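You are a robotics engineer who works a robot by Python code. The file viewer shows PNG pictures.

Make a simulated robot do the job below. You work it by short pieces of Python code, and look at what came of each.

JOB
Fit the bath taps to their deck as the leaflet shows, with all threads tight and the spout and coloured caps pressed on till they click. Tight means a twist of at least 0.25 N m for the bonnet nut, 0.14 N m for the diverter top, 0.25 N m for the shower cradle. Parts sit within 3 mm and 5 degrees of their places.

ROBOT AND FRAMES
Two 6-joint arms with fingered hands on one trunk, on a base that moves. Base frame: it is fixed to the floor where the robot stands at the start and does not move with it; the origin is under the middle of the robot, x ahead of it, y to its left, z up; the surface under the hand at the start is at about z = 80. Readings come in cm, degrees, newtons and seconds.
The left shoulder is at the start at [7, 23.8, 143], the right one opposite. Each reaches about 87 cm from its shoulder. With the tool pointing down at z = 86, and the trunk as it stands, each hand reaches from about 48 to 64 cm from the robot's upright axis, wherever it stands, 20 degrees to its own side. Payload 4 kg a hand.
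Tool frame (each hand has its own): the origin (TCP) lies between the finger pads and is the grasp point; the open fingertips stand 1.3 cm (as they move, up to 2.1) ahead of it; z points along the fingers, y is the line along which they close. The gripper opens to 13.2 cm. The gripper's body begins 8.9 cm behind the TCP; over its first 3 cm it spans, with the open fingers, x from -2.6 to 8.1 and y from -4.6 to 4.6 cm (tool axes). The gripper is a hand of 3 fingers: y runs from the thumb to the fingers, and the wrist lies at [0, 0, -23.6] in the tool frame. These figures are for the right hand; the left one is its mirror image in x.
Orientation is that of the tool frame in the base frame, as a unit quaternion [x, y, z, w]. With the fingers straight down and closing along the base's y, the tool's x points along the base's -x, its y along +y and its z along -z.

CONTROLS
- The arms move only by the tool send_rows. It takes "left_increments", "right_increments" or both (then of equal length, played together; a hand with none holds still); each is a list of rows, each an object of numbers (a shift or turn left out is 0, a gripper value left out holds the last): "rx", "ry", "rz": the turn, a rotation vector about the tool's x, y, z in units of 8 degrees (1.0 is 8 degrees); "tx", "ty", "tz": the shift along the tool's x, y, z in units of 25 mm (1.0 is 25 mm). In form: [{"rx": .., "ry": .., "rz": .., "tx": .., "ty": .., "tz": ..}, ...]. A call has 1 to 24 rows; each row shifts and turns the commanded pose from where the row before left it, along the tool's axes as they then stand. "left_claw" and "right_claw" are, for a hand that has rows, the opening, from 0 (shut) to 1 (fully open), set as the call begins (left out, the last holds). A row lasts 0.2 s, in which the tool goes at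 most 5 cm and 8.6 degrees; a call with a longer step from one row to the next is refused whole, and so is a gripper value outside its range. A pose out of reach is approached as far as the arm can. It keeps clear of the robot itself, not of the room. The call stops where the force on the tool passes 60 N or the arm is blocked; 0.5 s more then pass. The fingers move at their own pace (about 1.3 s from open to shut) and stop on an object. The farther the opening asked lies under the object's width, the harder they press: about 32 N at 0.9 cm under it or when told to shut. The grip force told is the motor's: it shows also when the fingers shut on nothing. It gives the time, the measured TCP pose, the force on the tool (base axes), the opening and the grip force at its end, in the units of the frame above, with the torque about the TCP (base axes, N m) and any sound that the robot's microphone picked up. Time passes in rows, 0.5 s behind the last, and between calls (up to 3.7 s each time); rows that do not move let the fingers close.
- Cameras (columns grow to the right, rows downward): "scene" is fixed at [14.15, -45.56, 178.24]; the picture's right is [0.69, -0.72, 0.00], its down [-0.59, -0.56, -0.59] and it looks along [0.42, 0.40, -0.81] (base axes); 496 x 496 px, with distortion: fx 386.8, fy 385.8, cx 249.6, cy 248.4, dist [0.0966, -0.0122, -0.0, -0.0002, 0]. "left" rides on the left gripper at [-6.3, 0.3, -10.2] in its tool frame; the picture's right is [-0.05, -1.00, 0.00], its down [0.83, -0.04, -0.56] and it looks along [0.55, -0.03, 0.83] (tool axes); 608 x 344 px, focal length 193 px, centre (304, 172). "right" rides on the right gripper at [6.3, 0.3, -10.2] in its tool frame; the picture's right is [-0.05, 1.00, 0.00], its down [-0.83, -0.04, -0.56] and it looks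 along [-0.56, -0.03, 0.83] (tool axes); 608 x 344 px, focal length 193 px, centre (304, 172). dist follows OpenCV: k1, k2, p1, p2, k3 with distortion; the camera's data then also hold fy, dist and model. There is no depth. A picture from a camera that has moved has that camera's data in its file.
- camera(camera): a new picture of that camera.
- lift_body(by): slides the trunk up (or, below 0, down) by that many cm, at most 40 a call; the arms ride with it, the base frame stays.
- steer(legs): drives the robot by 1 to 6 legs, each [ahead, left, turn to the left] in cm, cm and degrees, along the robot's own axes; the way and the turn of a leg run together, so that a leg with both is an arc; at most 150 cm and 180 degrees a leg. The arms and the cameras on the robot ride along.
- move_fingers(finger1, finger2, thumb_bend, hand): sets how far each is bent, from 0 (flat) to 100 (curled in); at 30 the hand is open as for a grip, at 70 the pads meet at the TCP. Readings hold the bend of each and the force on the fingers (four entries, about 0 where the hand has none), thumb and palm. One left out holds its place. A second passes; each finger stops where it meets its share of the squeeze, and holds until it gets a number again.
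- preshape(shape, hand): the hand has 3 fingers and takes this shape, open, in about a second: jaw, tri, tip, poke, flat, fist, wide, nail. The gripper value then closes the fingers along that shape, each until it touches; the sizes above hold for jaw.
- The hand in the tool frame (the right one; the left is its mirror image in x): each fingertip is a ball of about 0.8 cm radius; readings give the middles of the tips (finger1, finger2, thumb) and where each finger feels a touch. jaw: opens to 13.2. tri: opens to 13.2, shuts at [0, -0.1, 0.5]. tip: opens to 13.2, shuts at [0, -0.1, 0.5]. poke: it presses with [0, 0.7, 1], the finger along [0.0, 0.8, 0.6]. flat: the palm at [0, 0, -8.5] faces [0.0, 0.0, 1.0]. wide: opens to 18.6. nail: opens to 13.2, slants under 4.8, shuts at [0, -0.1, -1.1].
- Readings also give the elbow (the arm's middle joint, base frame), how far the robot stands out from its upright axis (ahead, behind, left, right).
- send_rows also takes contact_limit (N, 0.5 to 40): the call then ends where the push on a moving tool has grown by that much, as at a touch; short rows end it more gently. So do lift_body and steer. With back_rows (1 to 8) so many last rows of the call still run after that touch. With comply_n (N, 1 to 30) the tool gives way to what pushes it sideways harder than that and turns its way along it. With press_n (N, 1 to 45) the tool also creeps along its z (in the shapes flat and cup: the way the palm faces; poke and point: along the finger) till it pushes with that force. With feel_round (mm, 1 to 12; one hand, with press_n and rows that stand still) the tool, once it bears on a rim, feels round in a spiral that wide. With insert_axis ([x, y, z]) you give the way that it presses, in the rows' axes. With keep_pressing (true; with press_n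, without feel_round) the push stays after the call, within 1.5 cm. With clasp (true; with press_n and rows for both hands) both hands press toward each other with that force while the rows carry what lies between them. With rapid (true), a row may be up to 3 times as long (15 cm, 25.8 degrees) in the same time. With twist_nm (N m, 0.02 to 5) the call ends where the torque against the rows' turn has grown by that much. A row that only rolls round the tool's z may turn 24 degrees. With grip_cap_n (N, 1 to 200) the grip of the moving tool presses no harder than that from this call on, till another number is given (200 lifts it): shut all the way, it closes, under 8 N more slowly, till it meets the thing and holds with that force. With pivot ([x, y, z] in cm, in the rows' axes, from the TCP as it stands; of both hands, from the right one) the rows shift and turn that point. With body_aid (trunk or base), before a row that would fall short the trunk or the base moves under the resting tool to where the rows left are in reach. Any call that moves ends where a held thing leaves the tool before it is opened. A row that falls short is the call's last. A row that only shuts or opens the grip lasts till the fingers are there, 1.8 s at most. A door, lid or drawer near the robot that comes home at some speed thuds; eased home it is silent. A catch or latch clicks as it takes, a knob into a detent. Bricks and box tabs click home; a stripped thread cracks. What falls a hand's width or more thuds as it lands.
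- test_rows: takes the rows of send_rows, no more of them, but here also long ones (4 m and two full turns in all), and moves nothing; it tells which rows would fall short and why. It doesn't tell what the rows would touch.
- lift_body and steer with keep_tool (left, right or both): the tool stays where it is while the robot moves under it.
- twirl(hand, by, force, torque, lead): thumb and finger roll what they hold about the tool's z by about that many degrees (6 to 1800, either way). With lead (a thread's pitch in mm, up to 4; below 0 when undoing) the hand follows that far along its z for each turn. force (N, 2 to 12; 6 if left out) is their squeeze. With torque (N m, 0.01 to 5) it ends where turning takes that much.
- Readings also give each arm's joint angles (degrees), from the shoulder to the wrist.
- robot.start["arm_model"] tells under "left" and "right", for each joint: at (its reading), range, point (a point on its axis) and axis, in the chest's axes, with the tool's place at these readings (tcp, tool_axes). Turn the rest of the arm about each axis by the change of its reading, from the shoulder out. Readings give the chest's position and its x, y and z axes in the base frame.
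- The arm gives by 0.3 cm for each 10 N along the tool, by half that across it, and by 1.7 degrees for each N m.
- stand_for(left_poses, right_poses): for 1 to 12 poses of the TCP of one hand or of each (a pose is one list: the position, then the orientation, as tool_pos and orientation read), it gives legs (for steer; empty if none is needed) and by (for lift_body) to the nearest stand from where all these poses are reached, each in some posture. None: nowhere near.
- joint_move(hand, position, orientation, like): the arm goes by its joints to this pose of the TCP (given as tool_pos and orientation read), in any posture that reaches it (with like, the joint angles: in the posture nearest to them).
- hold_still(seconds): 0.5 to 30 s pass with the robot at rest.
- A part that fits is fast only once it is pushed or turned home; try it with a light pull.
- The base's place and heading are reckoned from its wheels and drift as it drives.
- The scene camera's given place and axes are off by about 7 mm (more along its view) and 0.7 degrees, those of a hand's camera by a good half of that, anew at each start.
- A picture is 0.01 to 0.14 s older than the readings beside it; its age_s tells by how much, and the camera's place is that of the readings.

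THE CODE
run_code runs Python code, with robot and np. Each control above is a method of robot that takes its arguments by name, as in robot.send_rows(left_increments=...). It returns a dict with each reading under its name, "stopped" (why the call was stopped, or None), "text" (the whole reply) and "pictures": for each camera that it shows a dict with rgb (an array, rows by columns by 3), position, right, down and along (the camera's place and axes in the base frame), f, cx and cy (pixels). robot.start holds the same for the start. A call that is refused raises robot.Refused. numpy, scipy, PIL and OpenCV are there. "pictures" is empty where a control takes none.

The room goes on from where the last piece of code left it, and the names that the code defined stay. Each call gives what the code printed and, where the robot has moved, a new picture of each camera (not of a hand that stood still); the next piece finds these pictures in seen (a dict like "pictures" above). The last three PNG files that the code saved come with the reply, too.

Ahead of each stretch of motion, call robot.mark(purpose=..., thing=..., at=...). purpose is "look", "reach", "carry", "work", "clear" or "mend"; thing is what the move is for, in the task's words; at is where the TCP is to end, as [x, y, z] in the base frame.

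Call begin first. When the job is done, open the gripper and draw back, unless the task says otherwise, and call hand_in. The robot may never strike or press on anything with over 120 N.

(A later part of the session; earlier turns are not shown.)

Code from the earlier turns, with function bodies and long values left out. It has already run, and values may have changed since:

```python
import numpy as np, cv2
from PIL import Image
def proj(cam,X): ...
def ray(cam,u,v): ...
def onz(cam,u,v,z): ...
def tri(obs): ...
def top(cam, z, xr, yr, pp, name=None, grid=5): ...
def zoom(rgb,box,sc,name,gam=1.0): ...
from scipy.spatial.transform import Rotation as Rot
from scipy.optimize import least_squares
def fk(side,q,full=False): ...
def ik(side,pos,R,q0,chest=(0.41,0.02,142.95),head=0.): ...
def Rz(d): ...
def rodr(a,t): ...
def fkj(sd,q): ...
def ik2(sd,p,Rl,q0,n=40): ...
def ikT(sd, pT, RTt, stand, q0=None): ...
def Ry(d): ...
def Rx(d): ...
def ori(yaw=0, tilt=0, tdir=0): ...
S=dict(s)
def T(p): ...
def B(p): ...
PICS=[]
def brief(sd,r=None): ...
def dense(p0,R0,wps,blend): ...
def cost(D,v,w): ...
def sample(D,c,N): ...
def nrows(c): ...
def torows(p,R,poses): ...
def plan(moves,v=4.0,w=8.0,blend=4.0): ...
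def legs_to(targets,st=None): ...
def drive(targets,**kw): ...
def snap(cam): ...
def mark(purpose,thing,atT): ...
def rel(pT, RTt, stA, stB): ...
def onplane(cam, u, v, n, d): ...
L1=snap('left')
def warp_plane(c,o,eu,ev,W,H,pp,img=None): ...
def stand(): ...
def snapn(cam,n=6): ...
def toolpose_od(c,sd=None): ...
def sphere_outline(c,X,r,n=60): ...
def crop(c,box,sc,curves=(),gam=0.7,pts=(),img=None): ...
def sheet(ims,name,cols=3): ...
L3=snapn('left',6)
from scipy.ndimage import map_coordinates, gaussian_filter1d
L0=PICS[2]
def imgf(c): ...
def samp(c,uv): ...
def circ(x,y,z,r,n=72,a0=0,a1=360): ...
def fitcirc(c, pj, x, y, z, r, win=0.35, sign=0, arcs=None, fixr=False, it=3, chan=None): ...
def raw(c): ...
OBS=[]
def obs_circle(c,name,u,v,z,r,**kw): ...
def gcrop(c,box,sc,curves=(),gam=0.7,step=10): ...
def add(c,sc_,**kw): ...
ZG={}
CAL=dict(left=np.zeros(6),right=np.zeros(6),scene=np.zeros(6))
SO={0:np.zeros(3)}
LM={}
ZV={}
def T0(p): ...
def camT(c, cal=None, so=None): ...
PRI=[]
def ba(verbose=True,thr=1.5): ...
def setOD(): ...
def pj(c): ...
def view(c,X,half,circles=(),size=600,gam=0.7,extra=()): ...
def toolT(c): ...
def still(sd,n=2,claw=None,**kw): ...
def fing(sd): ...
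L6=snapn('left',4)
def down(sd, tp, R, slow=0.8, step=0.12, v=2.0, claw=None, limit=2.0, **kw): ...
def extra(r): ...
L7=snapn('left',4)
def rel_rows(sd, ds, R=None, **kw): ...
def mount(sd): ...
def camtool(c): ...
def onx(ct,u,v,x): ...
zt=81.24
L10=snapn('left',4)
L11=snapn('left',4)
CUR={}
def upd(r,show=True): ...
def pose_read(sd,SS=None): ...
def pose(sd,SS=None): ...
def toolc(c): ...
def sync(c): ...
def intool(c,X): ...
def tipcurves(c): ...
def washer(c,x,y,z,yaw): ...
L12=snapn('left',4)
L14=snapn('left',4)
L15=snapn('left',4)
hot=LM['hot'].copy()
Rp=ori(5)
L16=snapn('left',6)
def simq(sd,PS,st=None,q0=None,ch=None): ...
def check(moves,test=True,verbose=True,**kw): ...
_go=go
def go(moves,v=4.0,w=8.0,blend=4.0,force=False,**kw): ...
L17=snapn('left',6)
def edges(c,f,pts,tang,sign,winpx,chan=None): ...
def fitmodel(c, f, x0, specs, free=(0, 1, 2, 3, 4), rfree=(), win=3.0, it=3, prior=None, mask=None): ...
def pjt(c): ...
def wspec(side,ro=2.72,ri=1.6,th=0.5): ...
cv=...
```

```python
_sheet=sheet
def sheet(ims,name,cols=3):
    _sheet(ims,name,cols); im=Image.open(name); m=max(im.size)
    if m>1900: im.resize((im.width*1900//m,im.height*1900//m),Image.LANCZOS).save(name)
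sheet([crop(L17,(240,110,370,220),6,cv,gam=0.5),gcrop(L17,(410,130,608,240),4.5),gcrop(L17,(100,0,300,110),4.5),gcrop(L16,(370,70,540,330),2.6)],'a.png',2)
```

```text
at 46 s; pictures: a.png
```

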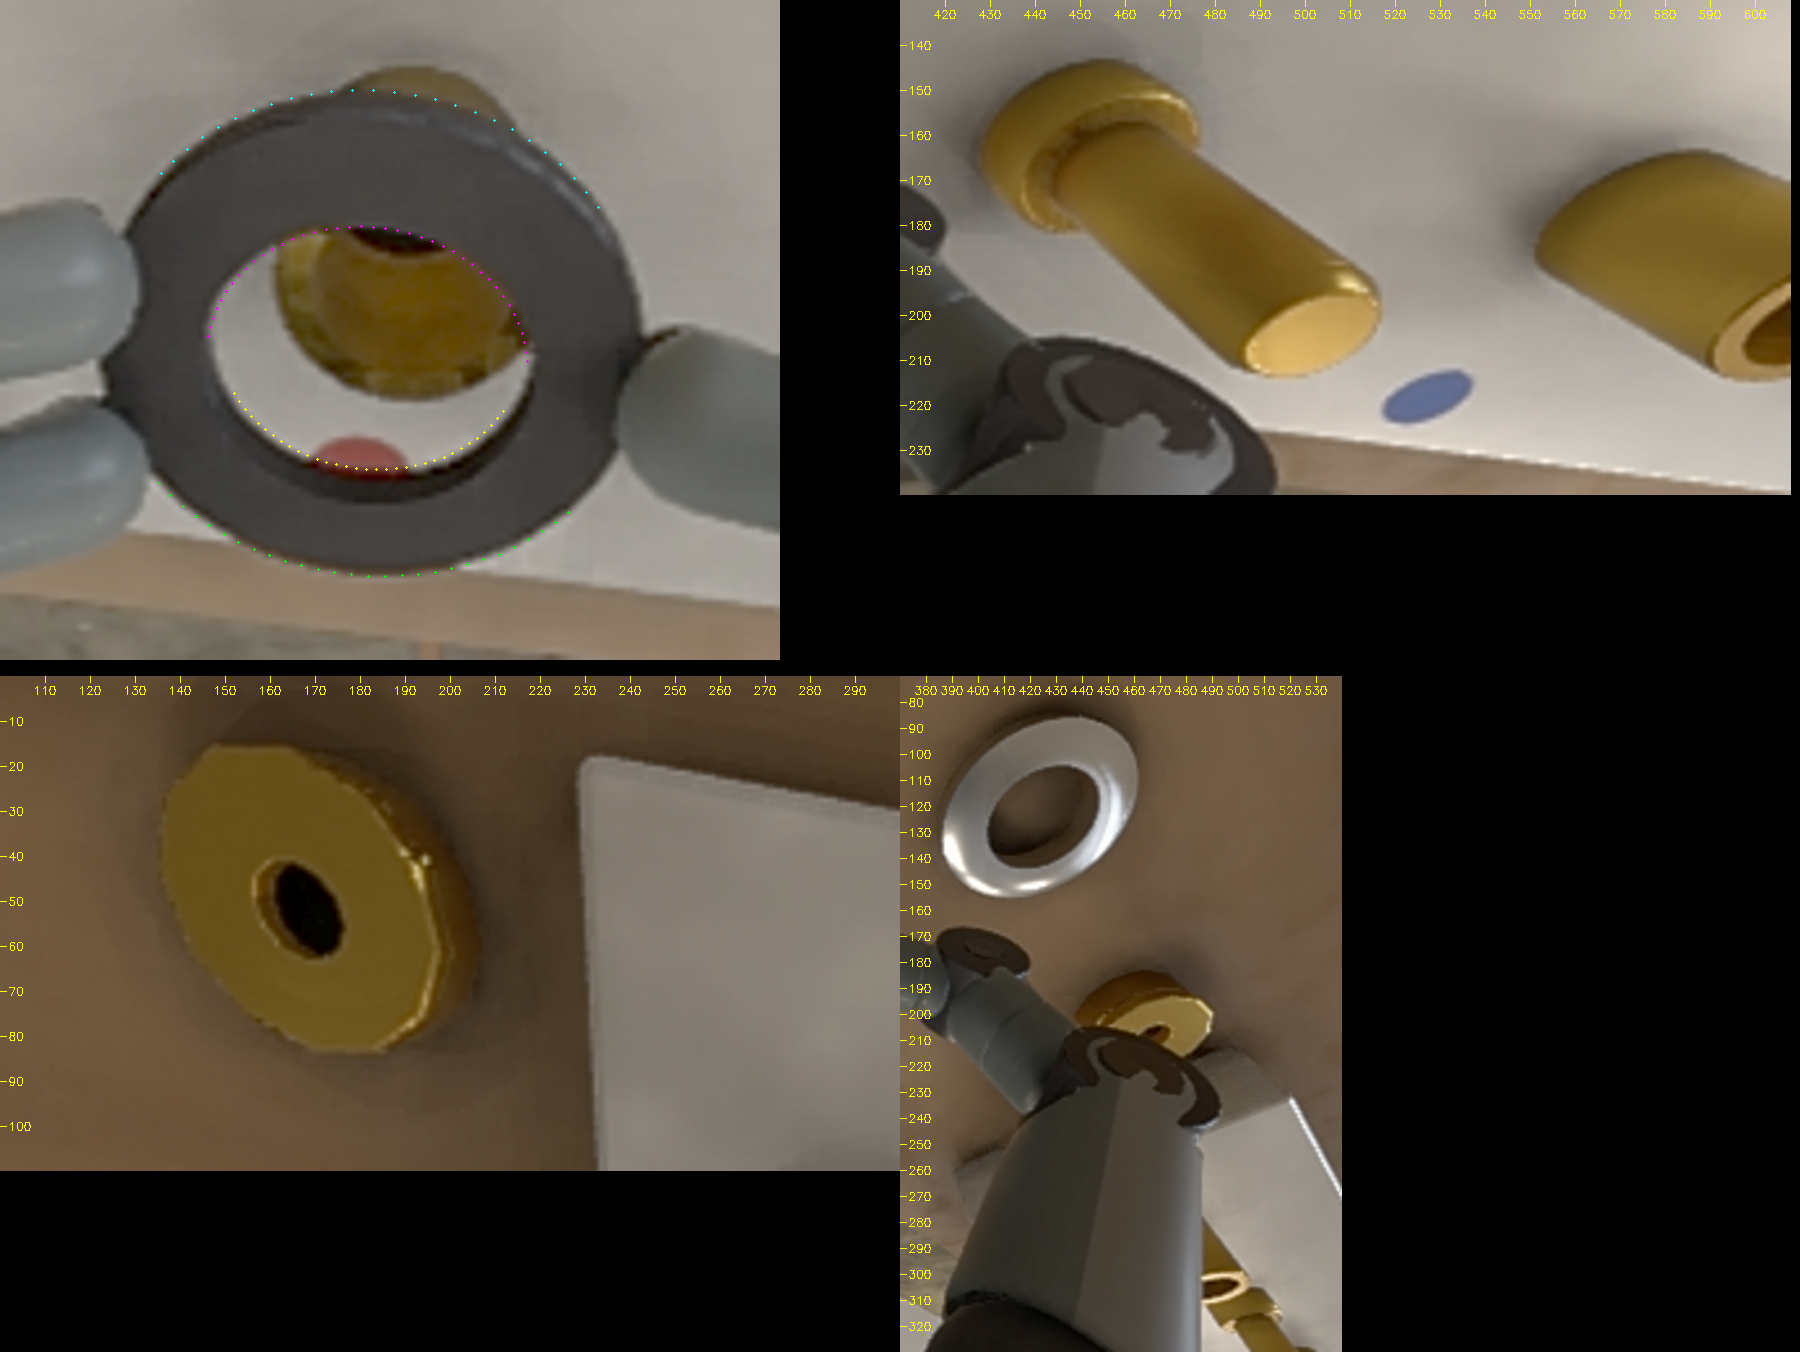

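```python
PN={}
_camT=camT
def camT(c,cal=None,so=None,pn=None):
    d=_camT(c,cal,so); pn=PN.get(c['id']) if pn is None else pn
    if pn is not None:
        Rn=cv2.Rodrigues(np.radians(pn[3:]))[0]; d['position']=d['position']+pn[:3]
        for k in ('right','down','along'): d[k]=Rn@d[k]
    return d
def ba(verbose=True,thr=1.2,sig=(.07,.09)):
    names=sorted(set(o[1] for o in OBS)); used=set(PICS[o[0]]['stand'] for o in OBS if PICS[o[0]]['cam']!='scene')
    sids=sorted(k for k in SO if k!=0 and k in used); pids=sorted(set(o[0] for o in OBS if PICS[o[0]]['cam']!='scene'))
    for n in names:
        if n not in LM:
            ob=[(camT(PICS[o[0]]),o[2],o[3]) for o in OBS if o[1]==n]
            LM[n]=tri(ob)[0] if len(ob)>1 else onz(ob[0][0],ob[0][1],ob[0][2],82)
        g=ZG.get(n,(n,0))
        if g[0] not in ZV: ZV[g[0]]=LM[n][2]-g[1]
    gs=sorted(set(ZG.get(n,(n,0))[0] for n in names)); zv0=np.array([ZV[g] for g in gs]); so0={k:SO[k].copy() for k in sids}
    x0=np.r_[CAL['left'],CAL['right'],CAL['scene'],np.ravel([SO[k] for k in sids]),np.ravel([PN.get(k,np.zeros(6)) for k in pids]),np.ravel([LM[n][:2] for n in names]),zv0]
    byp={}
    for i,o in enumerate(OBS): byp.setdefault(o[0],[]).append(i)
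    ni={n:i for i,n in enumerate(names)}; gi=np.array([gs.index(ZG.get(n,(n,0))[0]) for n in names]); zo=np.array([ZG.get(n,(n,0))[1] for n in names])
    oi=np.array([ni[o[1]] for o in OBS]); UV=np.array([o[2:4] for o in OBS]); SG=np.array([o[4] for o in OBS])
    def un(x):
        cal=dict(left=x[:6],right=x[6:12],scene=x[12:18]); k=18
        so={s_:x[k+3*i:k+3*i+3] for i,s_ in enumerate(sids)}; so[0]=np.zeros(3); k+=3*len(sids)
        pn={s_:x[k+6*i:k+6*i+6] for i,s_ in enumerate(pids)}; k+=6*len(pids)
        xy=x[k:k+2*len(names)].reshape(-1,2); zv=x[k+2*len(names):]
        return cal,so,pn,np.c_[xy,zv[gi]+zo],zv
    cache={}
    def res(x,rawr=False):
        cal,so,pn,X,zv=un(x); r=np.zeros((len(OBS),2))
        for pid,ii in byp.items():
            c=PICS[pid]; a=(cal[c['cam']],so.get(c['stand'],np.zeros(3)),pn.get(pid,np.zeros(6))); key=(pid,np.concatenate(a).tobytes(),X[oi[ii]].tobytes())
            if key not in cache: cache[key]=proj(camT(c,*a),X[oi[ii]])-UV[ii]
            r[ii]=cache[key]
        if rawr: return r
        e=r/SG[:,None]; n_=np.linalg.norm(e,axis=1,keepdims=True)+1e-9; e=e*np.sqrt(4*np.log1p(n_**2/4))/n_
        pr=[cal['left']/[.3,.3,.3,.35,.35,.35],cal['right']/[.3,.3,.3,.35,.35,.35],cal['scene']/[.6,.6,1.0,.6,.6,.6],(zv-zv0)/5]+[(so[k]-so0[k])/5 for k in sids]+[pn[k]/np.repeat(sig,3) for k in pids]
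        ex=[np.atleast_1d(f(cal,so,{n:X[ni[n]] for n in names},dict(zip(gs,zv)))) for f in PRI]
        return np.concatenate([e.ravel()]+pr+ex)
    x=x0.copy()
    for it in range(12):
        cache.clear(); r0=res(x); J=np.zeros((len(r0),len(x)))
        for j in range(len(x)):
            xx=x.copy(); xx[j]+=1e-4; J[:,j]=(res(xx)-r0)/1e-4
        dx=-np.linalg.solve(J.T@J+1e-6*np.eye(len(x)),J.T@r0); a=1.
        while (res(x+a*dx)**2).sum()>(r0**2).sum() and a>.01: a/=2
        x=x+a*dx
        if np.abs(a*dx).max()<3e-3: break
    cal,so,pn,X,zv=un(x); CAL.update(cal); SO.update(so); PN.update(pn)
    for n in names: LM[n]=X[ni[n]]
    ZV.update(zip(gs,zv)); r=res(x,True); sd=np.sqrt(np.diag(np.linalg.inv(J.T@J))); setOD(); CUR.clear()
    if verbose:
        print('rms px',np.sqrt((r**2).mean()).round(2),'it',it)
        for i,k in enumerate(['left','right','scene']): print(k,CAL[k],'+-',sd[6*i:6*i+6])
        for k in sids[-2:]: print('stand',k,SO[k])
        print({g:(round(float(ZV[g]),2),round(float(e),2)) for g,e in zip(gs,sd[-len(gs):])})
        for ob,rr in zip(OBS,r):
            if np.linalg.norm(rr)>thr: print('  out',ob[0],ob[1],rr)
def addX(c,name,X,sg=0.3):
    OBS[:]=[o for o in OBS if not(o[0]==c['id'] and o[1]==name)]
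    uv=pj(c)(X)[0]; OBS.append((c['id'],name,uv[0],uv[1],sg))
ims=[]
def oc(c,name,r,X=None,sg=0.3,show=True,**kw):
    X=LM[name] if X is None else X
    Xf,rr,e=fitcirc(c,pj(c),X[0],X[1],X[2],r,**kw); addX(c,name,Xf,sg)
    print(c['id'],name,Xf,'d',Xf[:2]-np.array(X[:2]),'r %.2f e %.3f'%(rr,e))
    if show:
        cv=pj(c)(circ(*Xf,rr,40)); h=int(max(np.abs(cv-cv.mean(0)).max()*1.6,8)); im=view(c,Xf,h,[(*Xf,rr)],size=300); cv2.putText(im,'%d %s'%(c['id'],name),(3,14),0,0.5,(255,255,255),1); ims.append(im)
    return Xf,rr
for n in 'wA wB wC wD wD2 wD3'.split(): ZG[n]=('table',0.22)
ZG['wD2']=ZG['wD3']=ZG['wD']=('table',0.45)
OBS[:]=[o for o in OBS if not (o[1]=='wD' and o[0]==8) and not(o[1]=='sNL' and o[0]==7)]
addX(L3,'wD',[55.41,79.83,81.39],0.2)
for c in (L6,L7): addX(c,'wD2',washer(c,46.8,79.9,81.7,45),0.2)
for c in (L10,L11,L12): addX(c,'wD3',washer(c,46.7,79.93,81.7,45),0.2)
oc(L17,'bluedot',0.85,sign=1,chan=(1,.5,0)); oc(L17,'spig',0.85,sign=-1,win=.25,sg=.5); oc(L17,'hot',1.55,sign=1,arcs=[(80,220)],win=.25)
oc(L17,'nutL',0.6,sign=1,arcs=[(200,20)],win=.2,sg=.5)
for c in (L7,L10,L12): oc(c,'nutL',0.6,sign=1,win=.3,sg=.5)
add(L17,1,dFL=(229.3,18))
PRI.append(lambda cal,so,X,zv:(zv['table']-81.24)/0.06)
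ba()
sheet(ims,'a.png',4)
for n in 'hot spig cold stud nutL'.split(): print(n,LM[n])
```

```text
washer [46.81 79.92 81.7 ] 2.708 0.009 [46.83 79.92 81.7 ] 1.592 0.014
washer [46.71 79.91 81.7 ] 2.737 0.009 [46.74 79.92 81.7 ] 1.587 0.015
washer [46.66 79.93 81.7 ] 2.729 0.009 [46.69 79.95 81.7 ] 1.6 0.011
washer [46.68 79.92 81.7 ] 2.736 0.009 [46.71 79.94 81.7 ] 1.605 0.013
washer [46.77 79.93 81.7 ] 2.712 0.01 [46.79 79.95 81.7 ] 1.568 0.013
23 bluedot [43.99 25.51 84.03] d [-0.05  0.08] r 0.88 e 0.008
23 spig [49.3  37.6  89.61] d [-0.05  0.19] r 0.73 e 0.014
23 hot [49.33 49.48 86.94] d [0.02 0.03] r 1.59 e 0.007
23 nutL [53.85 60.35 82.56] d [-0.1   0.07] r 0.64 e 0.008
13 nutL [53.73 60.14 82.56] d [-0.23 -0.15] r 0.61 e 0.013
16 nutL [53.71 60.16 82.56] d [-0.24 -0.13] r 0.62 e 0.014
18 nutL [53.74 60.12 82.56] d [-0.21 -0.17] r 0.62 e 0.017
rms px 0.39 it 11
left [ 0.11 -0.18  0.04  0.38 -0.3  -0.33] +- [0.14 0.13 0.12 0.14 0.1  0.12]
right [-0.37 -0.09 -0.2  -0.03  0.2  -0.14] +- [0.19 0.18 0.16 0.16 0.14 0.15]
scene [-0.38  0.13 -0.76 -0.31 -0.02 -0.15] +- [0.34 0.36 0.29 0.17 0.17 0.15]
stand 1 [-0.   -0.06  0.59]
{'body': (87.02, 0.11), 'deck': (84.11, 0.09), 'h': (83.19, 0.24), 'nut': (82.64, 0.09), 'pTL': (107.46, 0.19), 'redtip': (89.46, 0.32), 'sh': (85.49, 0.13), 'spig': (89.62, 0.1), 'stud': (86.04, 0.1), 'table': (81.23, 0.06)}
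  out 2 dNR [1.57 0.17]
  out 7 hot [1.18 0.25]
  out 1 dNR [1.42 0.79]
  out 1 shL [ 1.16 -0.54]
  out 4 tNR [0.88 1.87]
hot [49.49 49.53 87.02]
spig [49.46 37.54 89.62]
cold [49.52 25.49 87.02]
stud [49.41 14.68 86.04]
nutL [53.99 60.41 82.64]
at 46 s; pictures: a.png
```

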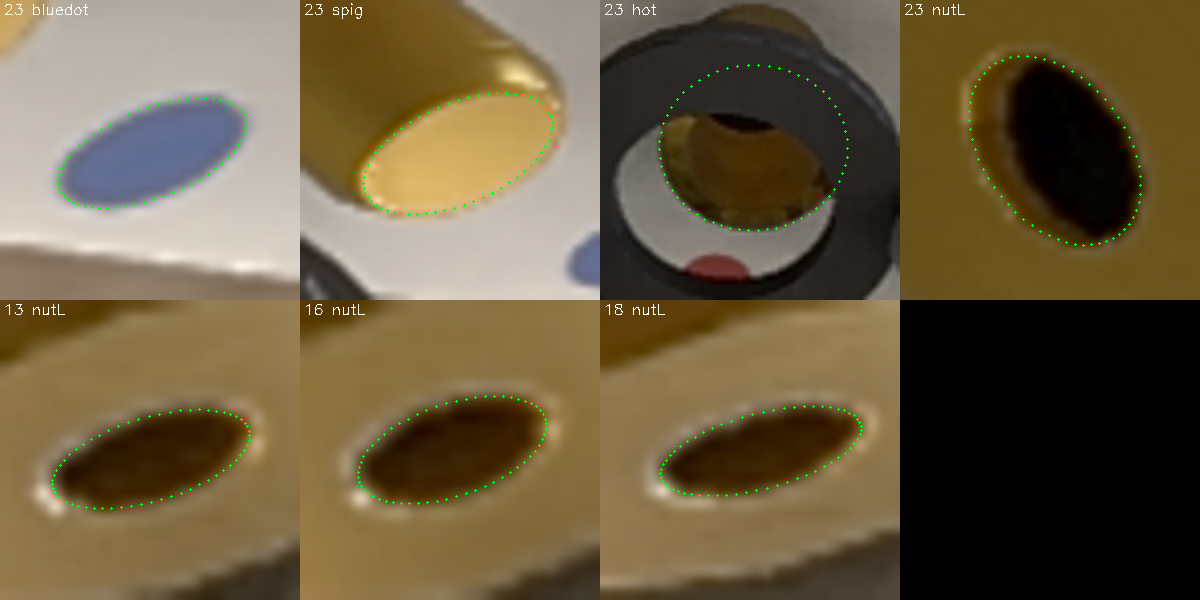

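```python
zd=ZV['deck']
def cylarcs(c,X):
    d=np.array(X[:2])-camT(c)['position'][:2]; a=np.degrees(np.arctan2(d[1],d[0])); return a
ims=[]
for c,n in [(L0,'cold'),(L0,'stud'),(L1,'hot'),(L1,'cold'),(L1,'stud')]:
    X=LM[n]; a=cylarcs(c,X)
    x,rs,e,cv=fitmodel(c,pj(c),[*X,0,0],[(1.55,0,[(a-85,a+85)],1,(0,0,1)),(1.55,zd-X[2],[(a+95,a+265)],1,(0,0,1))],free=(0,1),rfree=(0,1),win=2)
    print(c['id'],n,x,rs,round(e,2)); ims.append(view(c,X-[0,0,1.3],36 if c is L0 else 16,[],400,extra=cv))
X=LM['hot']
for zz in (86.9,87.02,87.15):
    x,rs,e,cv=fitmodel(L17,pj(L17),[X[0],X[1],zz,0,0],[(1.55,0,[(80,220)],1,(0,0,1)),(1.55,zd-zz,[(-40,35)],1,(0,0,1))],free=(0,1),rfree=(0,1),win=2)
    print(zz,x,rs,e,'tool',intool(L17,x[:3]))
ims.append(view(L17,X,45,[],400,extra=cv))
for th in (0.4,0.45):
    x,rs,e,cv=fitmodel(L17,pjt(L17),[0,0.2,-.45,2,0],wspec('left',th=th),rfree=(1,3)); print(th,x,rs,round(e,2))
    x,rs,e,cv=fitmodel(L14,pjt(L14),[0,0.2,-.6,0,0],wspec('left',th=th),rfree=(1,3)); print(th,x,rs,round(e,2))
sheet(ims,'a.png',3)
```

```text
2 cold [49.39 25.48 87.02  0.    0.  ] [1.58 1.58] 0.07
2 stud [49.31 14.45 86.04  0.    0.  ] [1.33 1.61] 0.16
3 hot [49.63 49.56 87.02  0.    0.  ] [1.49 1.41] 0.19
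3 cold [49.4  25.54 87.02  0.    0.  ] [1.26 1.53] 0.07
3 stud [49.32 14.56 86.04  0.    0.  ] [1.38 1.6 ] 0.08
86.9 [49.43 49.53 86.9   0.    0.  ] [1.6  1.66] 0.09421919673096993 tool [ 0.03 -0.26  1.64]
87.02 [49.5  49.53 87.02  0.    0.  ] [1.58 1.6 ] 0.0865219538260161 tool [-0.03 -0.26  1.52]
87.15 [49.57 49.54 87.15  0.    0.  ] [1.57 1.53] 0.07928785115068591 tool [-0.11 -0.26  1.39]
0.4 [-0.18  0.22 -0.51  3.13 -0.72] [2.72 1.61 2.72 1.6 ] 0.13
0.4 [-0.17  0.14 -0.81  0.01 -0.98] [2.72 1.6  2.72 1.55] 0.14
0.45 [-0.16  0.22 -0.49  3.12 -0.67] [2.72 1.62 2.72 1.63] 0.12
0.45 [-0.14  0.14 -0.79  0.04 -0.96] [2.72 1.61 2.72 1.59] 0.12
at 46 s; pictures: a.png
```

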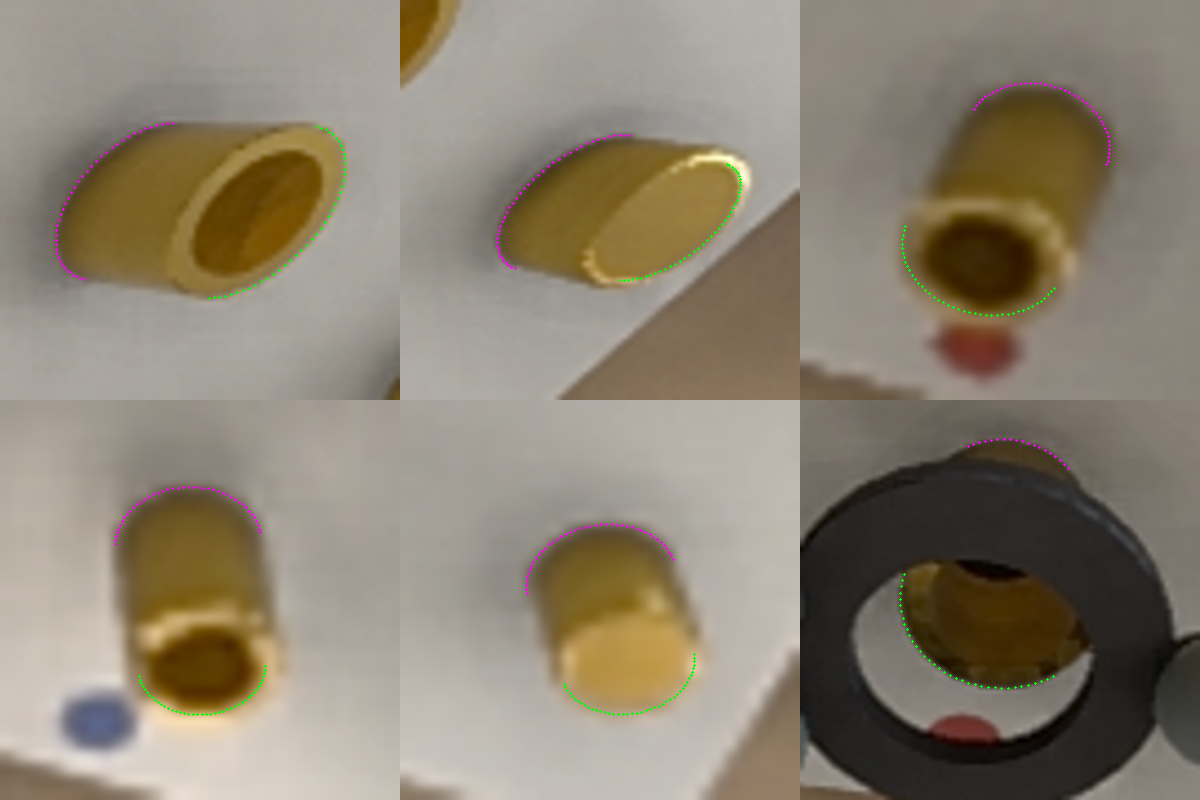

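```python
def aim(pc,ac,target,Rnow):
    # tool pose that puts the part's point pc (tool frame) on target, with its axis ac (tool frame) straight down
    a=Rnow@np.array(ac,float); a/=np.linalg.norm(a); b=np.array([0,0,-1.]); v=np.cross(a,b); ang=np.arcsin(np.clip(np.linalg.norm(v),0,1))
    R=(rodr(v/np.linalg.norm(v),ang) if ang>1e-6 else np.eye(3))@Rnow
    return np.array(target,float)-R@np.array(pc,float),R
def axis_of(x): return Rx(x[3])@Ry(x[4])@np.array([0,0,1.])
def zpath(sd,p,R,segs,claw=None,limit=2.0,**kw):
    # segs: (dz above p at the segment's end, step); the first segment also takes up the shift and the turn
    p0,R0_=pose(sd); PS=[]; z0=p0[2]-p[2]
    for i,(dz,step) in enumerate(segs):
        if i==0:
            ang=np.degrees(np.linalg.norm(Rot.from_matrix(R0_.T@R).as_rotvec())); e=p+[0,0,dz]
            n=max(1,int(np.ceil(np.linalg.norm(e-p0)/step)),int(np.ceil(ang/3))); rv=Rot.from_matrix(R0_.T@R).as_rotvec()
            PS+=[(p0+(e-p0)*(k+1)/n,R0_@Rot.from_rotvec(rv*(k+1)/n).as_matrix()) for k in range(n)]
        else:
            n=max(1,int(np.ceil(abs(z0-dz)/step-1e-6))); PS+=[(p+[0,0,z0+(dz-z0)*(k+1)/n],R) for k in range(n)]
        z0=dz
    k={sd+'_increments':torows(p0,R0_,PS)}
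    if claw is not None: k[sd+'_claw']=float(claw)
    if limit: k['contact_limit']=limit
    r=upd(robot.send_rows(**k,**kw)); brief(sd,r); extra(r); print('  above ref: %.2f'%(pose(sd)[0][2]-p[2]),len(PS),'rows'); return r
x,rs,e,cv=fitmodel(L17,pjt(L17),[0,0.2,-.45,2,0],wspec('left',th=.45),rfree=(1,3))
ac=axis_of([0,0,0,x[3],x[4]+0.8]); pc=x[:3]+0.45*ac
sync(L17); p,R=aim(pc,ac,[49.52,49.53,87.06],pose('left')[1]); print(p,pose('left')[0])
r=zpath('left',p,R,[(0.55,0.4),(-0.55,0.14),(-2.45,0.45)],limit=2.2); fing('left')
L18=snapn('left',4)
sheet([crop(L18,(200,100,400,230),6,gam=0.6)],'a.png',2)
```

```text
[49.38 49.32 87.01] [49.44 49.78 88.55]
t=47.5 left T [49.29 49.25 87.3 ] yaw 5.3 tilt 2.9 F [ 0.19 -0.26  0.4 ] M [ 0.02 -0.03  0.03] w 4.75 g 5.9 q [-21.6, 33.5, 0.0, 108.2, 28.5, -85.3, 128.8] stop: stopped in row 7 (left hand): the force on the tool changed by as much as was asked; the commanded pose now lies on the row's line, as far along as the tool got
  > left_touch: [[-0.85, 2.72, -0.36], [0.81, 2.72, -0.24], [-0.22, -2.59, -0.59]]
  above ref: 0.29 16 rows
  tips [[-1.18, 3.13, -1.12], [1.26, 3.11, -0.99], [0.01, -3.2, -1.24]] ff [2.3, 2.5, 0.0, 0.0, 4.0, 0.0] bend [60.0, 59.0, 42.0]
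at 47 s; pictures: scene, left, a.png
```

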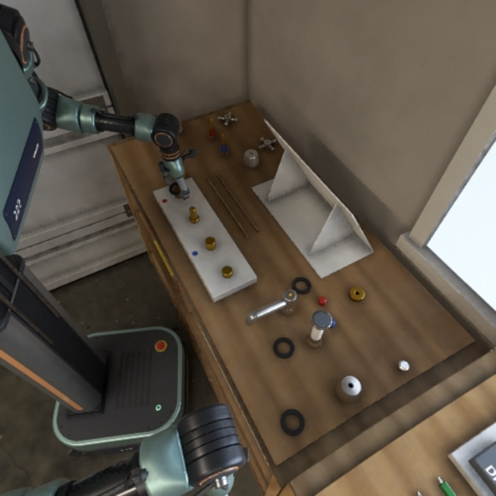

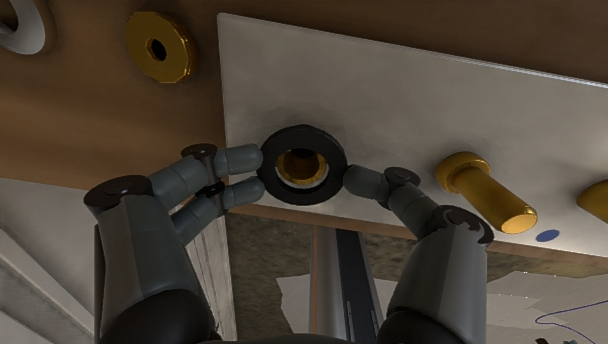

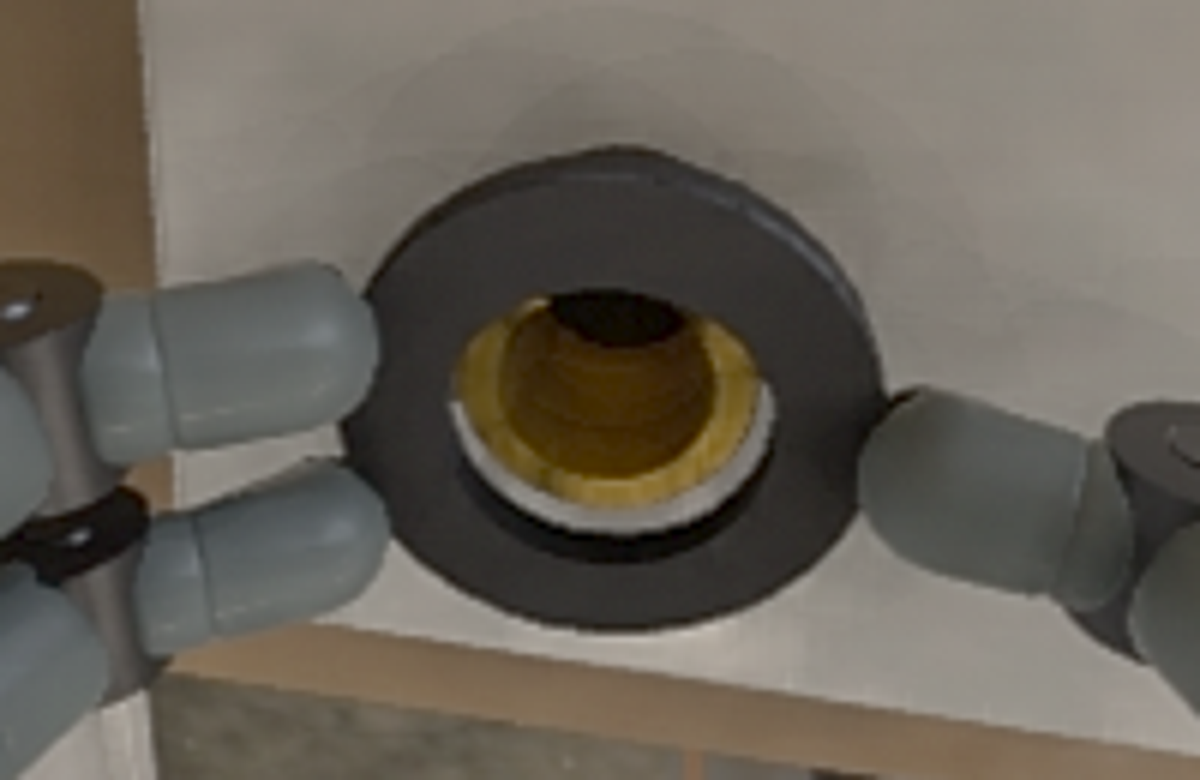

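```python
def rimfit(c,X,zz=None,arcs=None,r=1.56):
    a=cylarcs(c,X); zz=X[2] if zz is None else zz
    x,rs,e,cv=fitmodel(c,pj(c),[X[0],X[1],zz,0,0],[(r,0,arcs or [(a-70,a+70)],1,(0,0,1)),(1.15,0,[(a-100,a+100)],1,(1,1,0))],free=(0,1),rfree=(0,1),win=3)
    return x,rs,e,cv
for zz in (87.06,87.3):
    x,rs,e,cv=rimfit(L18,[49.52,49.53,zz]); print(x,rs,round(e,2),intool(L18,x[:3]))
xw,rs,e,cv2_=fitmodel(L18,pjt(L18),[0,0.2,-.45,2,0],wspec('left',th=.45),rfree=(1,3)); print(xw,rs,e,'bottom',xw[:3]+.45*axis_of(xw))
r=still('left',4,press_n=2); print(r['left_mean force']); fing('left')
L19=snapn('left',4)
x,rs,e,cv=rimfit(L19,[49.52,49.53,87.06]); print(x,rs,round(e,2),intool(L19,x[:3]))
sheet([crop(c,(250,110,360,220),8,gam=0.6) for c in (L18,L19)],'a.png',2)
```

```text
[49.44 49.39 87.06  0.    0.  ] [1.56 1.15] 0.09 [-0.18  0.24  0.3 ]
[49.58 49.39 87.3   0.    0.  ] [1.52 1.12] 0.09 [-0.32  0.24  0.06]
[-0.15  0.2  -0.5   2.37 -0.74] [2.72 1.63 2.72 1.62] 0.1076969369375246 bottom [-0.16  0.18 -0.05]
t=48.5 left T [49.34 49.18 87.22] yaw 5.3 tilt 3.1 F [-0.91  0.55  3.4 ] M [ 0.05 -0.03  0.08] w 4.78 g 6.3 q [-21.6, 33.5, 0.0, 107.9, 28.4, -85.1, 128.6] stop: None
  > left_touch: [[-0.83, 2.69, -0.51], [0.67, 2.76, -0.31], [-0.31, -2.55, -0.6]]
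[-0.09, 0.15, 1.24]
  tips [[-1.21, 3.05, -1.19], [1.26, 3.11, -0.99], [0.01, -3.2, -1.24]] ff [4.4, 2.1, 0.1, 0.0, 4.6, 0.1] bend [60.0, 59.0, 42.0]
[49.5  49.54 87.06  0.    0.  ] [1.57 1.14] 0.11 [-0.19  0.21  0.23]
at 48 s; pictures: scene, a.png
```

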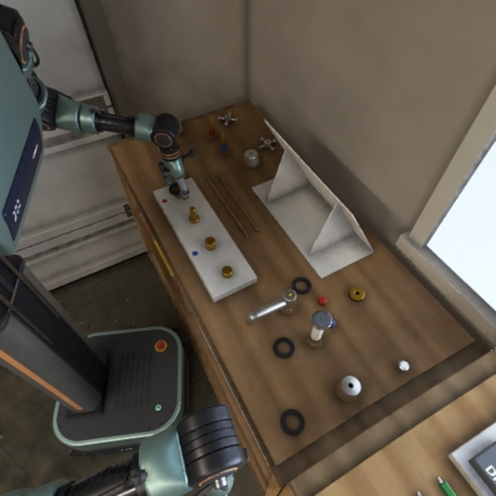

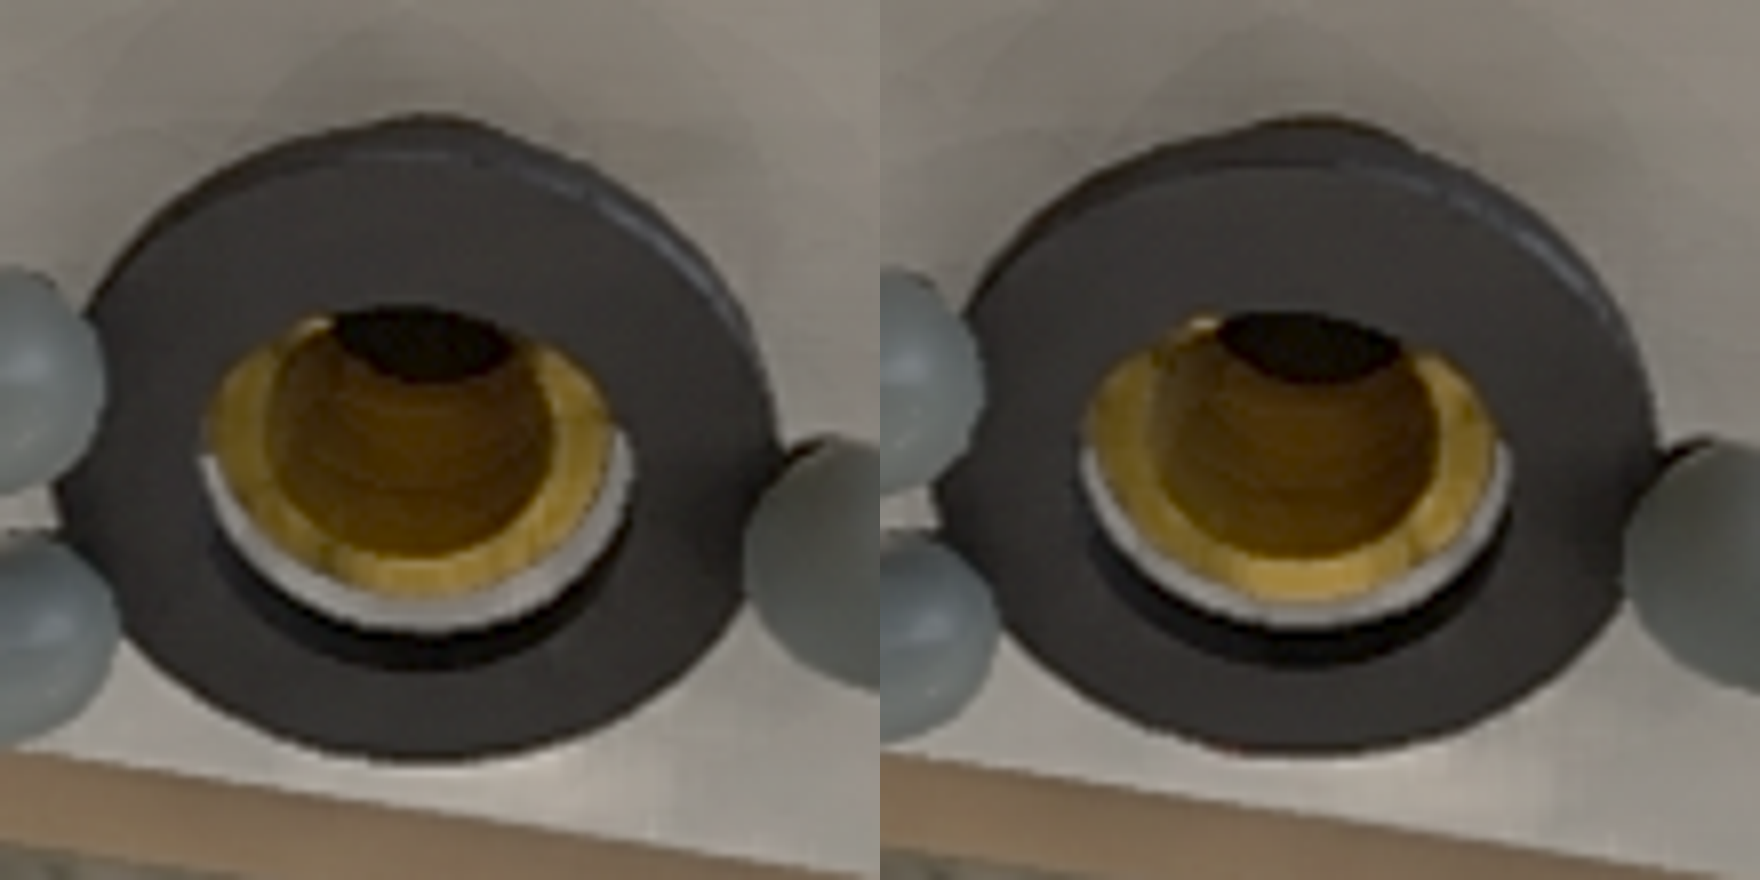

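```python
p,R=pose('left')
p2=p+R@np.array([-0.19,0.03,0]); p2[2]=p[2]+0.06
r=zpath('left',p2,R,[(0.08,0.25),(-0.55,0.14),(-2.5,0.45)],limit=3.0); fing('left')
L20=snapn('left',4)
sheet([crop(L20,(200,100,400,230),6,gam=0.6)],'a.png',2)
```

```text
t=51.0 left T [49.51 49.27 84.76] yaw 5.4 tilt 3.1 F [-0.61 -0.72  0.7 ] M [-0.01 -0.03 -0.02] w 4.78 g 6.0 q [-20.1, 30.2, 0.0, 102.8, 25.9, -82.5, 125.4] stop: None
  > left_touch: [[-0.74, 2.71, -0.35], [0.85, 2.73, -0.26], [-0.24, -2.61, -0.61]]
  above ref: -2.52 11 rows
  tips [[-1.22, 3.12, -1.1], [1.26, 3.11, -0.99], [0.01, -3.2, -1.24]] ff [2.3, 2.5, 0.0, 0.0, 4.0, 0.1] bend [60.0, 59.0, 42.0]
at 51 s; pictures: scene, left, a.png
```

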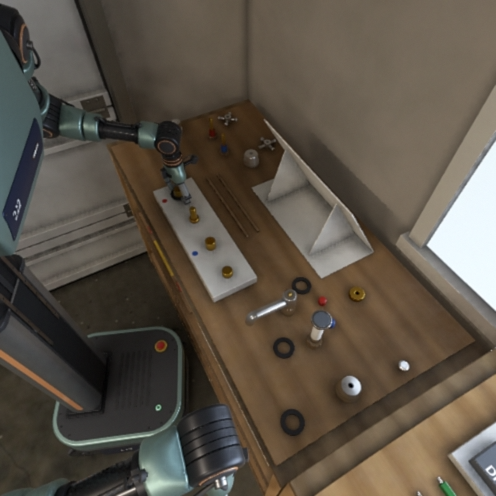

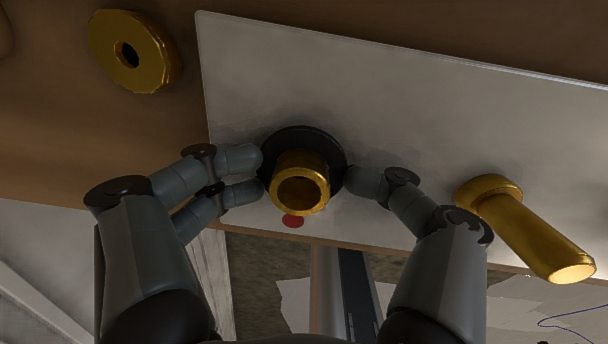

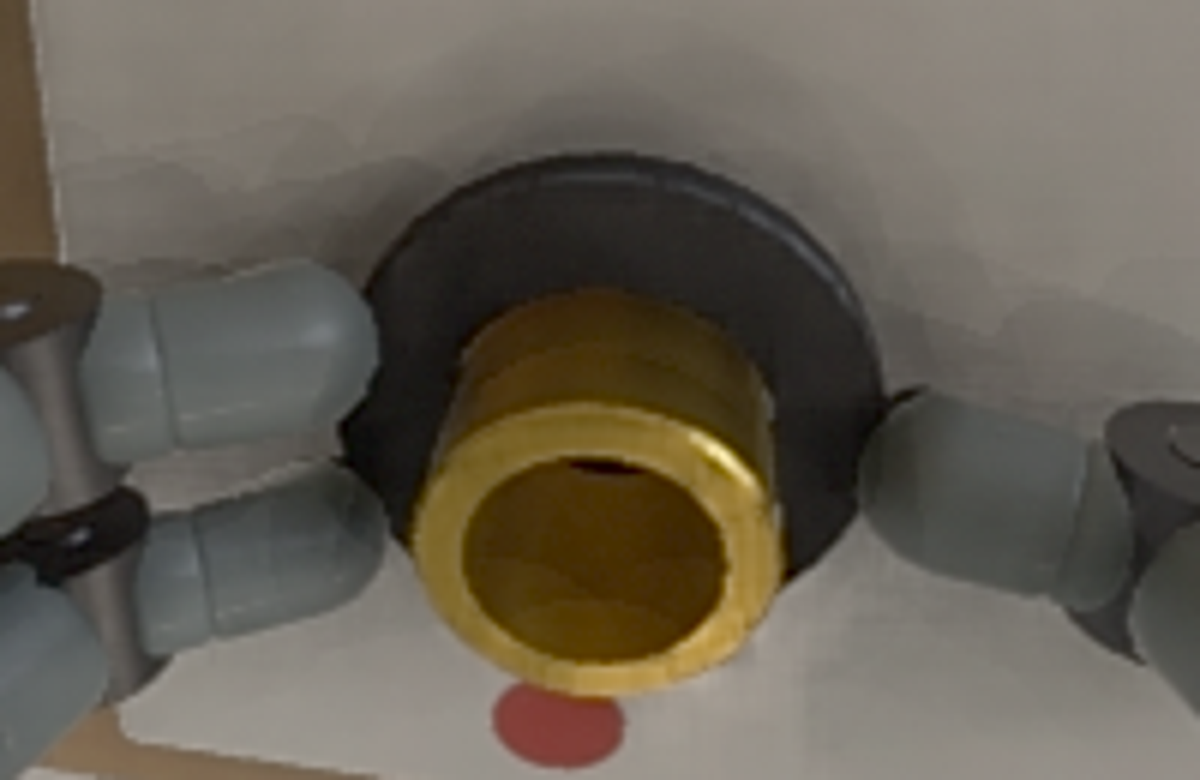

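```python
p,R=pose('left')
mark('clear','washer on the hot valve body',(p[0],p[1],94))
r=still('left',1,claw=0.43,grip_cap_n=200); fing('left')
L21=snapn('left',4)
go({'left':[(p+[0,0,4],R),((p[0]-1,p[1],94),ori(0))]},v=3)
L22=snapn('left',6); C4=snapn('scene',6)
sheet([crop(L21,(200,100,400,230),4.5,gam=0.6),crop(L22,(200,60,400,190),4.5,gam=0.6)],'a.png',2)
ct=camtool(L12)
print('nail 5.4: finger PIP',onx(ct,119,190,-2.35),'DIP',onx(ct,195,150,-2.2),'thumb PIP',onx(ct,467,224,-1.2),'DIP',onx(ct,404,178,-1.05))
print('tip 6.3: finger PIP',onx(ct,147,184,-2.35),'thumb PIP',onx(ct,446,212,-1.2))
print('open: finger PIP',onx(ct,142,185,-2.35),'thumb PIP',onx(ct,447,218,-1.2))
```

```text
t=52.3 left T [49.46 49.31 84.8 ] yaw 5.2 tilt 2.8 F [-0.21  1.3   3.6 ] M [-0.08  0.03 -0.04] w 5.62 g 0.1 q [-20.2, 30.4, 0.0, 103.0, 26.1, -82.5, 125.5] stop: None
  > left_touch: [-, -, [0.21, -3.27, 0.25]]
  tips [[-1.15, 3.63, -0.56], [1.24, 3.65, -0.49], [-0.03, -3.61, -0.91]] ff [0.0, 0.0, 0.0, 0.1, 3.2, 0.0] bend [55.0, 54.0, 42.0]
t=53.8 left T [48.52 49.15 93.95] yaw -0.2 tilt 0.4 F [-0.35  0.1  -0.7 ] M [ 0.01 -0.01  0.02] w 5.7 g 0.1 q [-27.5, 50.7, 0.0, 120.1, 43.4, -83.3, 136.2] stop: None
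nail 5.4: finger PIP [-2.35  5.99 -5.33] DIP [-2.2   5.16 -2.17] thumb PIP [-1.2  -6.04 -5.03] DIP [-1.05 -5.04 -1.9 ]
tip 6.3: finger PIP [-2.35  5.36 -4.97] thumb PIP [-1.2  -5.61 -4.43]
open: finger PIP [-2.35  5.48 -5.04] thumb PIP [-1.2  -5.44 -4.76]
at 54 s; pictures: scene, left, a.png
```

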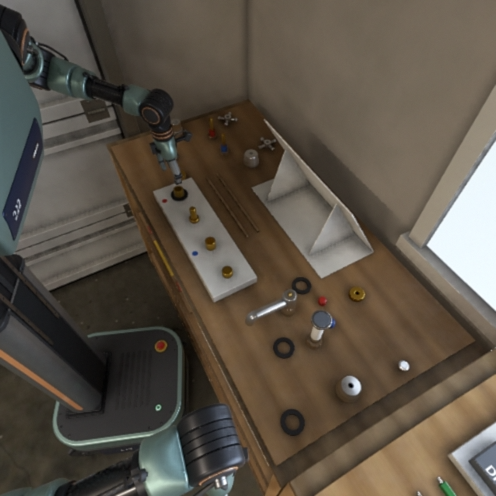

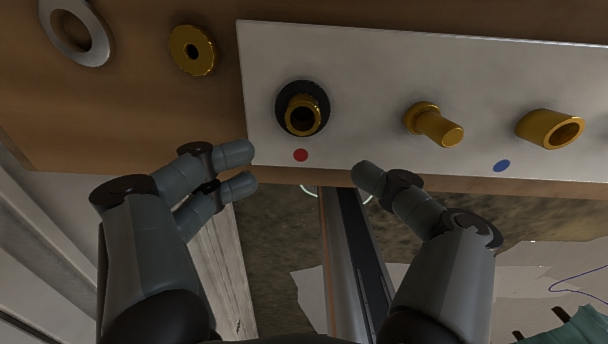

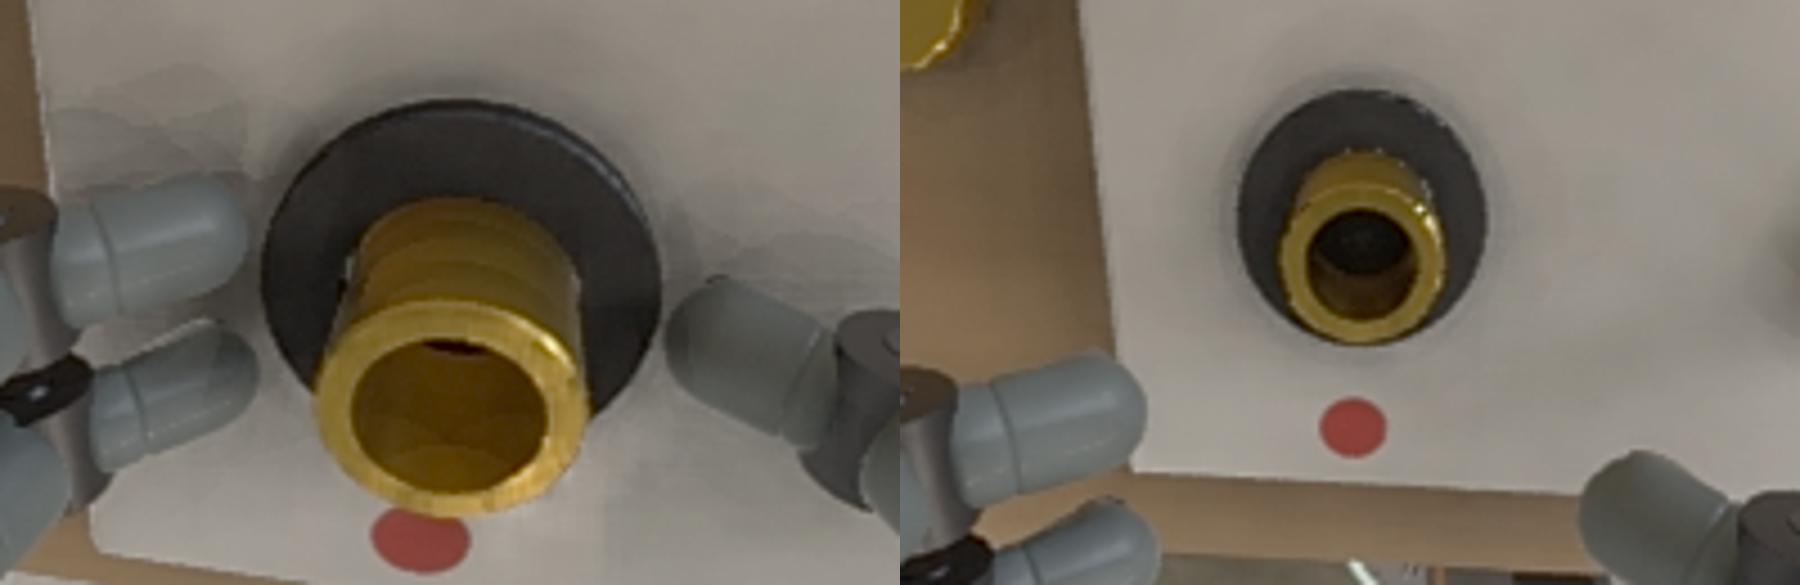

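```python
ims=[]
def bodytop(c,name,ri=1.13,sg=0.25,show=True):
    X=LM[name]; Xf,rr,e=fitcirc(c,pj(c),X[0],X[1],X[2],ri,sign=1,win=.35,chan=(1,1,0)); addX(c,name,Xf,sg); print(c['id'],name,Xf,round(rr,3),round(e,3))
    ims.append(view(c,Xf,int(np.ptp(pj(c)(circ(*Xf,1.7))[:,0])/2+6),[(*Xf,rr)],300))
for c in (L20,L22): bodytop(c,'hot')
bodytop(L22,'cold'); bodytop(L0,'cold')
oc(L22,'reddot',.88,sign=1,chan=(0,1,1),sg=.2); oc(L22,'bluedot',.88,sign=1,chan=(1,.5,0),sg=.2); oc(L20,'reddot',.88,sign=1,chan=(0,1,1),arcs=[(60,300)],sg=.25)
oc(L18,'bluedot',.88,sign=1,chan=(1,.5,0),sg=.2)
oc(L22,'nutL',.62,sign=1,win=.25,sg=.4); oc(L20,'nutL',.62,sign=1,win=.2,sg=.5,arcs=[(200,20)])
oc(L22,'spig',.75,sign=0,win=.2,sg=.6); oc(L20,'spig',.75,sign=-1,win=.25,sg=.6)
for n in 'dNL dFL dFR dNR'.split(): ZG[n]=('deck',-0.05)
OBS[:]=[(o[0],o[1],o[2],o[3],0.9) if o[1][0]=='d' else o for o in OBS]
uvw=proj(camtool(L14),[[-0.14,0.14,-0.79]])[0]
def gripcon(c,uv,z,xy,sig=0.05):
    m=mount(c['cam'])[0]
    def f(cal,so,X,zv):
        k=cal[c['cam']]; Rc=Rot.from_rotvec(m[3:]).as_matrix(); p=m[:3]+Rc@k[:3]; Rc=Rc@cv2.Rodrigues(np.radians(k[3:]))[0]
        d=Rc@np.array([(uv[0]-304)/c['f'],(uv[1]-172)/c['f'],1]); q=p+d*(z-p[2])/d[2]
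        return (q[:2]-np.array(xy))/sig
    return f
PRI[:]=[lambda cal,so,X,zv:[(zv['table']-81.25)/0.06,(zv['deck']-84.35)/0.12],gripcon(L14,uvw,-0.70,(0.0,0.08),0.07)]
ba()
sheet(ims,'a.png',6)
for n in 'hot spig cold stud nutL'.split(): print(n,LM[n])
```

```text
26 hot [49.57 49.56 87.02] 1.136 0.005
28 hot [49.57 49.57 87.02] 1.137 0.007
28 cold [49.43 25.59 87.02] 1.132 0.009
2 cold [49.41 25.42 87.02] 1.145 0.009
28 reddot [44.38 49.6  84.11] d [0.06 0.06] r 0.87 e 0.008
28 bluedot [44.26 25.71 84.11] d [0.07 0.18] r 0.87 e 0.007
26 reddot [44.44 49.58 84.11] d [0.12 0.03] r 0.87 e 0.006
24 bluedot [44.16 25.45 84.11] d [-0.03 -0.08] r 0.88 e 0.009
28 nutL [54.05 60.35 82.64] d [ 0.05 -0.06] r 0.63 e 0.013
26 nutL [53.99 60.24 82.64] d [-0.01 -0.17] r 0.64 e 0.006
28 spig [49.61 37.65 89.62] d [0.15 0.1 ] r 0.76 e 0.025
26 spig [49.42 37.72 89.62] d [-0.04  0.18] r 0.78 e 0.031
rms px 0.4 it 5
left [ 0.17 -0.11 -0.09  0.39 -0.36 -0.32] +- [0.07 0.06 0.1  0.12 0.09 0.1 ]
right [-0.39 -0.06 -0.24  0.04  0.21 -0.08] +- [0.18 0.17 0.16 0.16 0.14 0.14]
scene [-0.34  0.17 -0.81 -0.27 -0.04 -0.09] +- [0.34 0.36 0.28 0.17 0.16 0.14]
stand 1 [ 0.   -0.06  0.59]
{'body': (87.16, 0.08), 'deck': (84.24, 0.07), 'h': (83.33, 0.23), 'nut': (82.74, 0.07), 'pTL': (107.56, 0.19), 'redtip': (89.6, 0.32), 'sh': (85.55, 0.12), 'spig': (89.78, 0.08), 'stud': (86.13, 0.09), 'table': (81.26, 0.05)}
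  out 2 dNR [1.52 0.3 ]
  out 7 hot [1.3  0.38]
  out 1 dNR [1.34 0.72]
  out 1 stud [-0.51  1.16]
  out 1 shL [ 1.24 -0.57]
  out 4 dNRb [-0.08 -1.49]
  out 4 tNR [0.83 1.8 ]
  out 28 spig [-0.72  1.28]
  out 26 spig [ 0.45 -1.22]
hot [49.54 49.5  87.16]
spig [49.48 37.55 89.78]
cold [49.41 25.45 87.16]
stud [49.41 14.66 86.13]
nutL [54.03 60.34 82.74]
at 54 s; pictures: a.png
```

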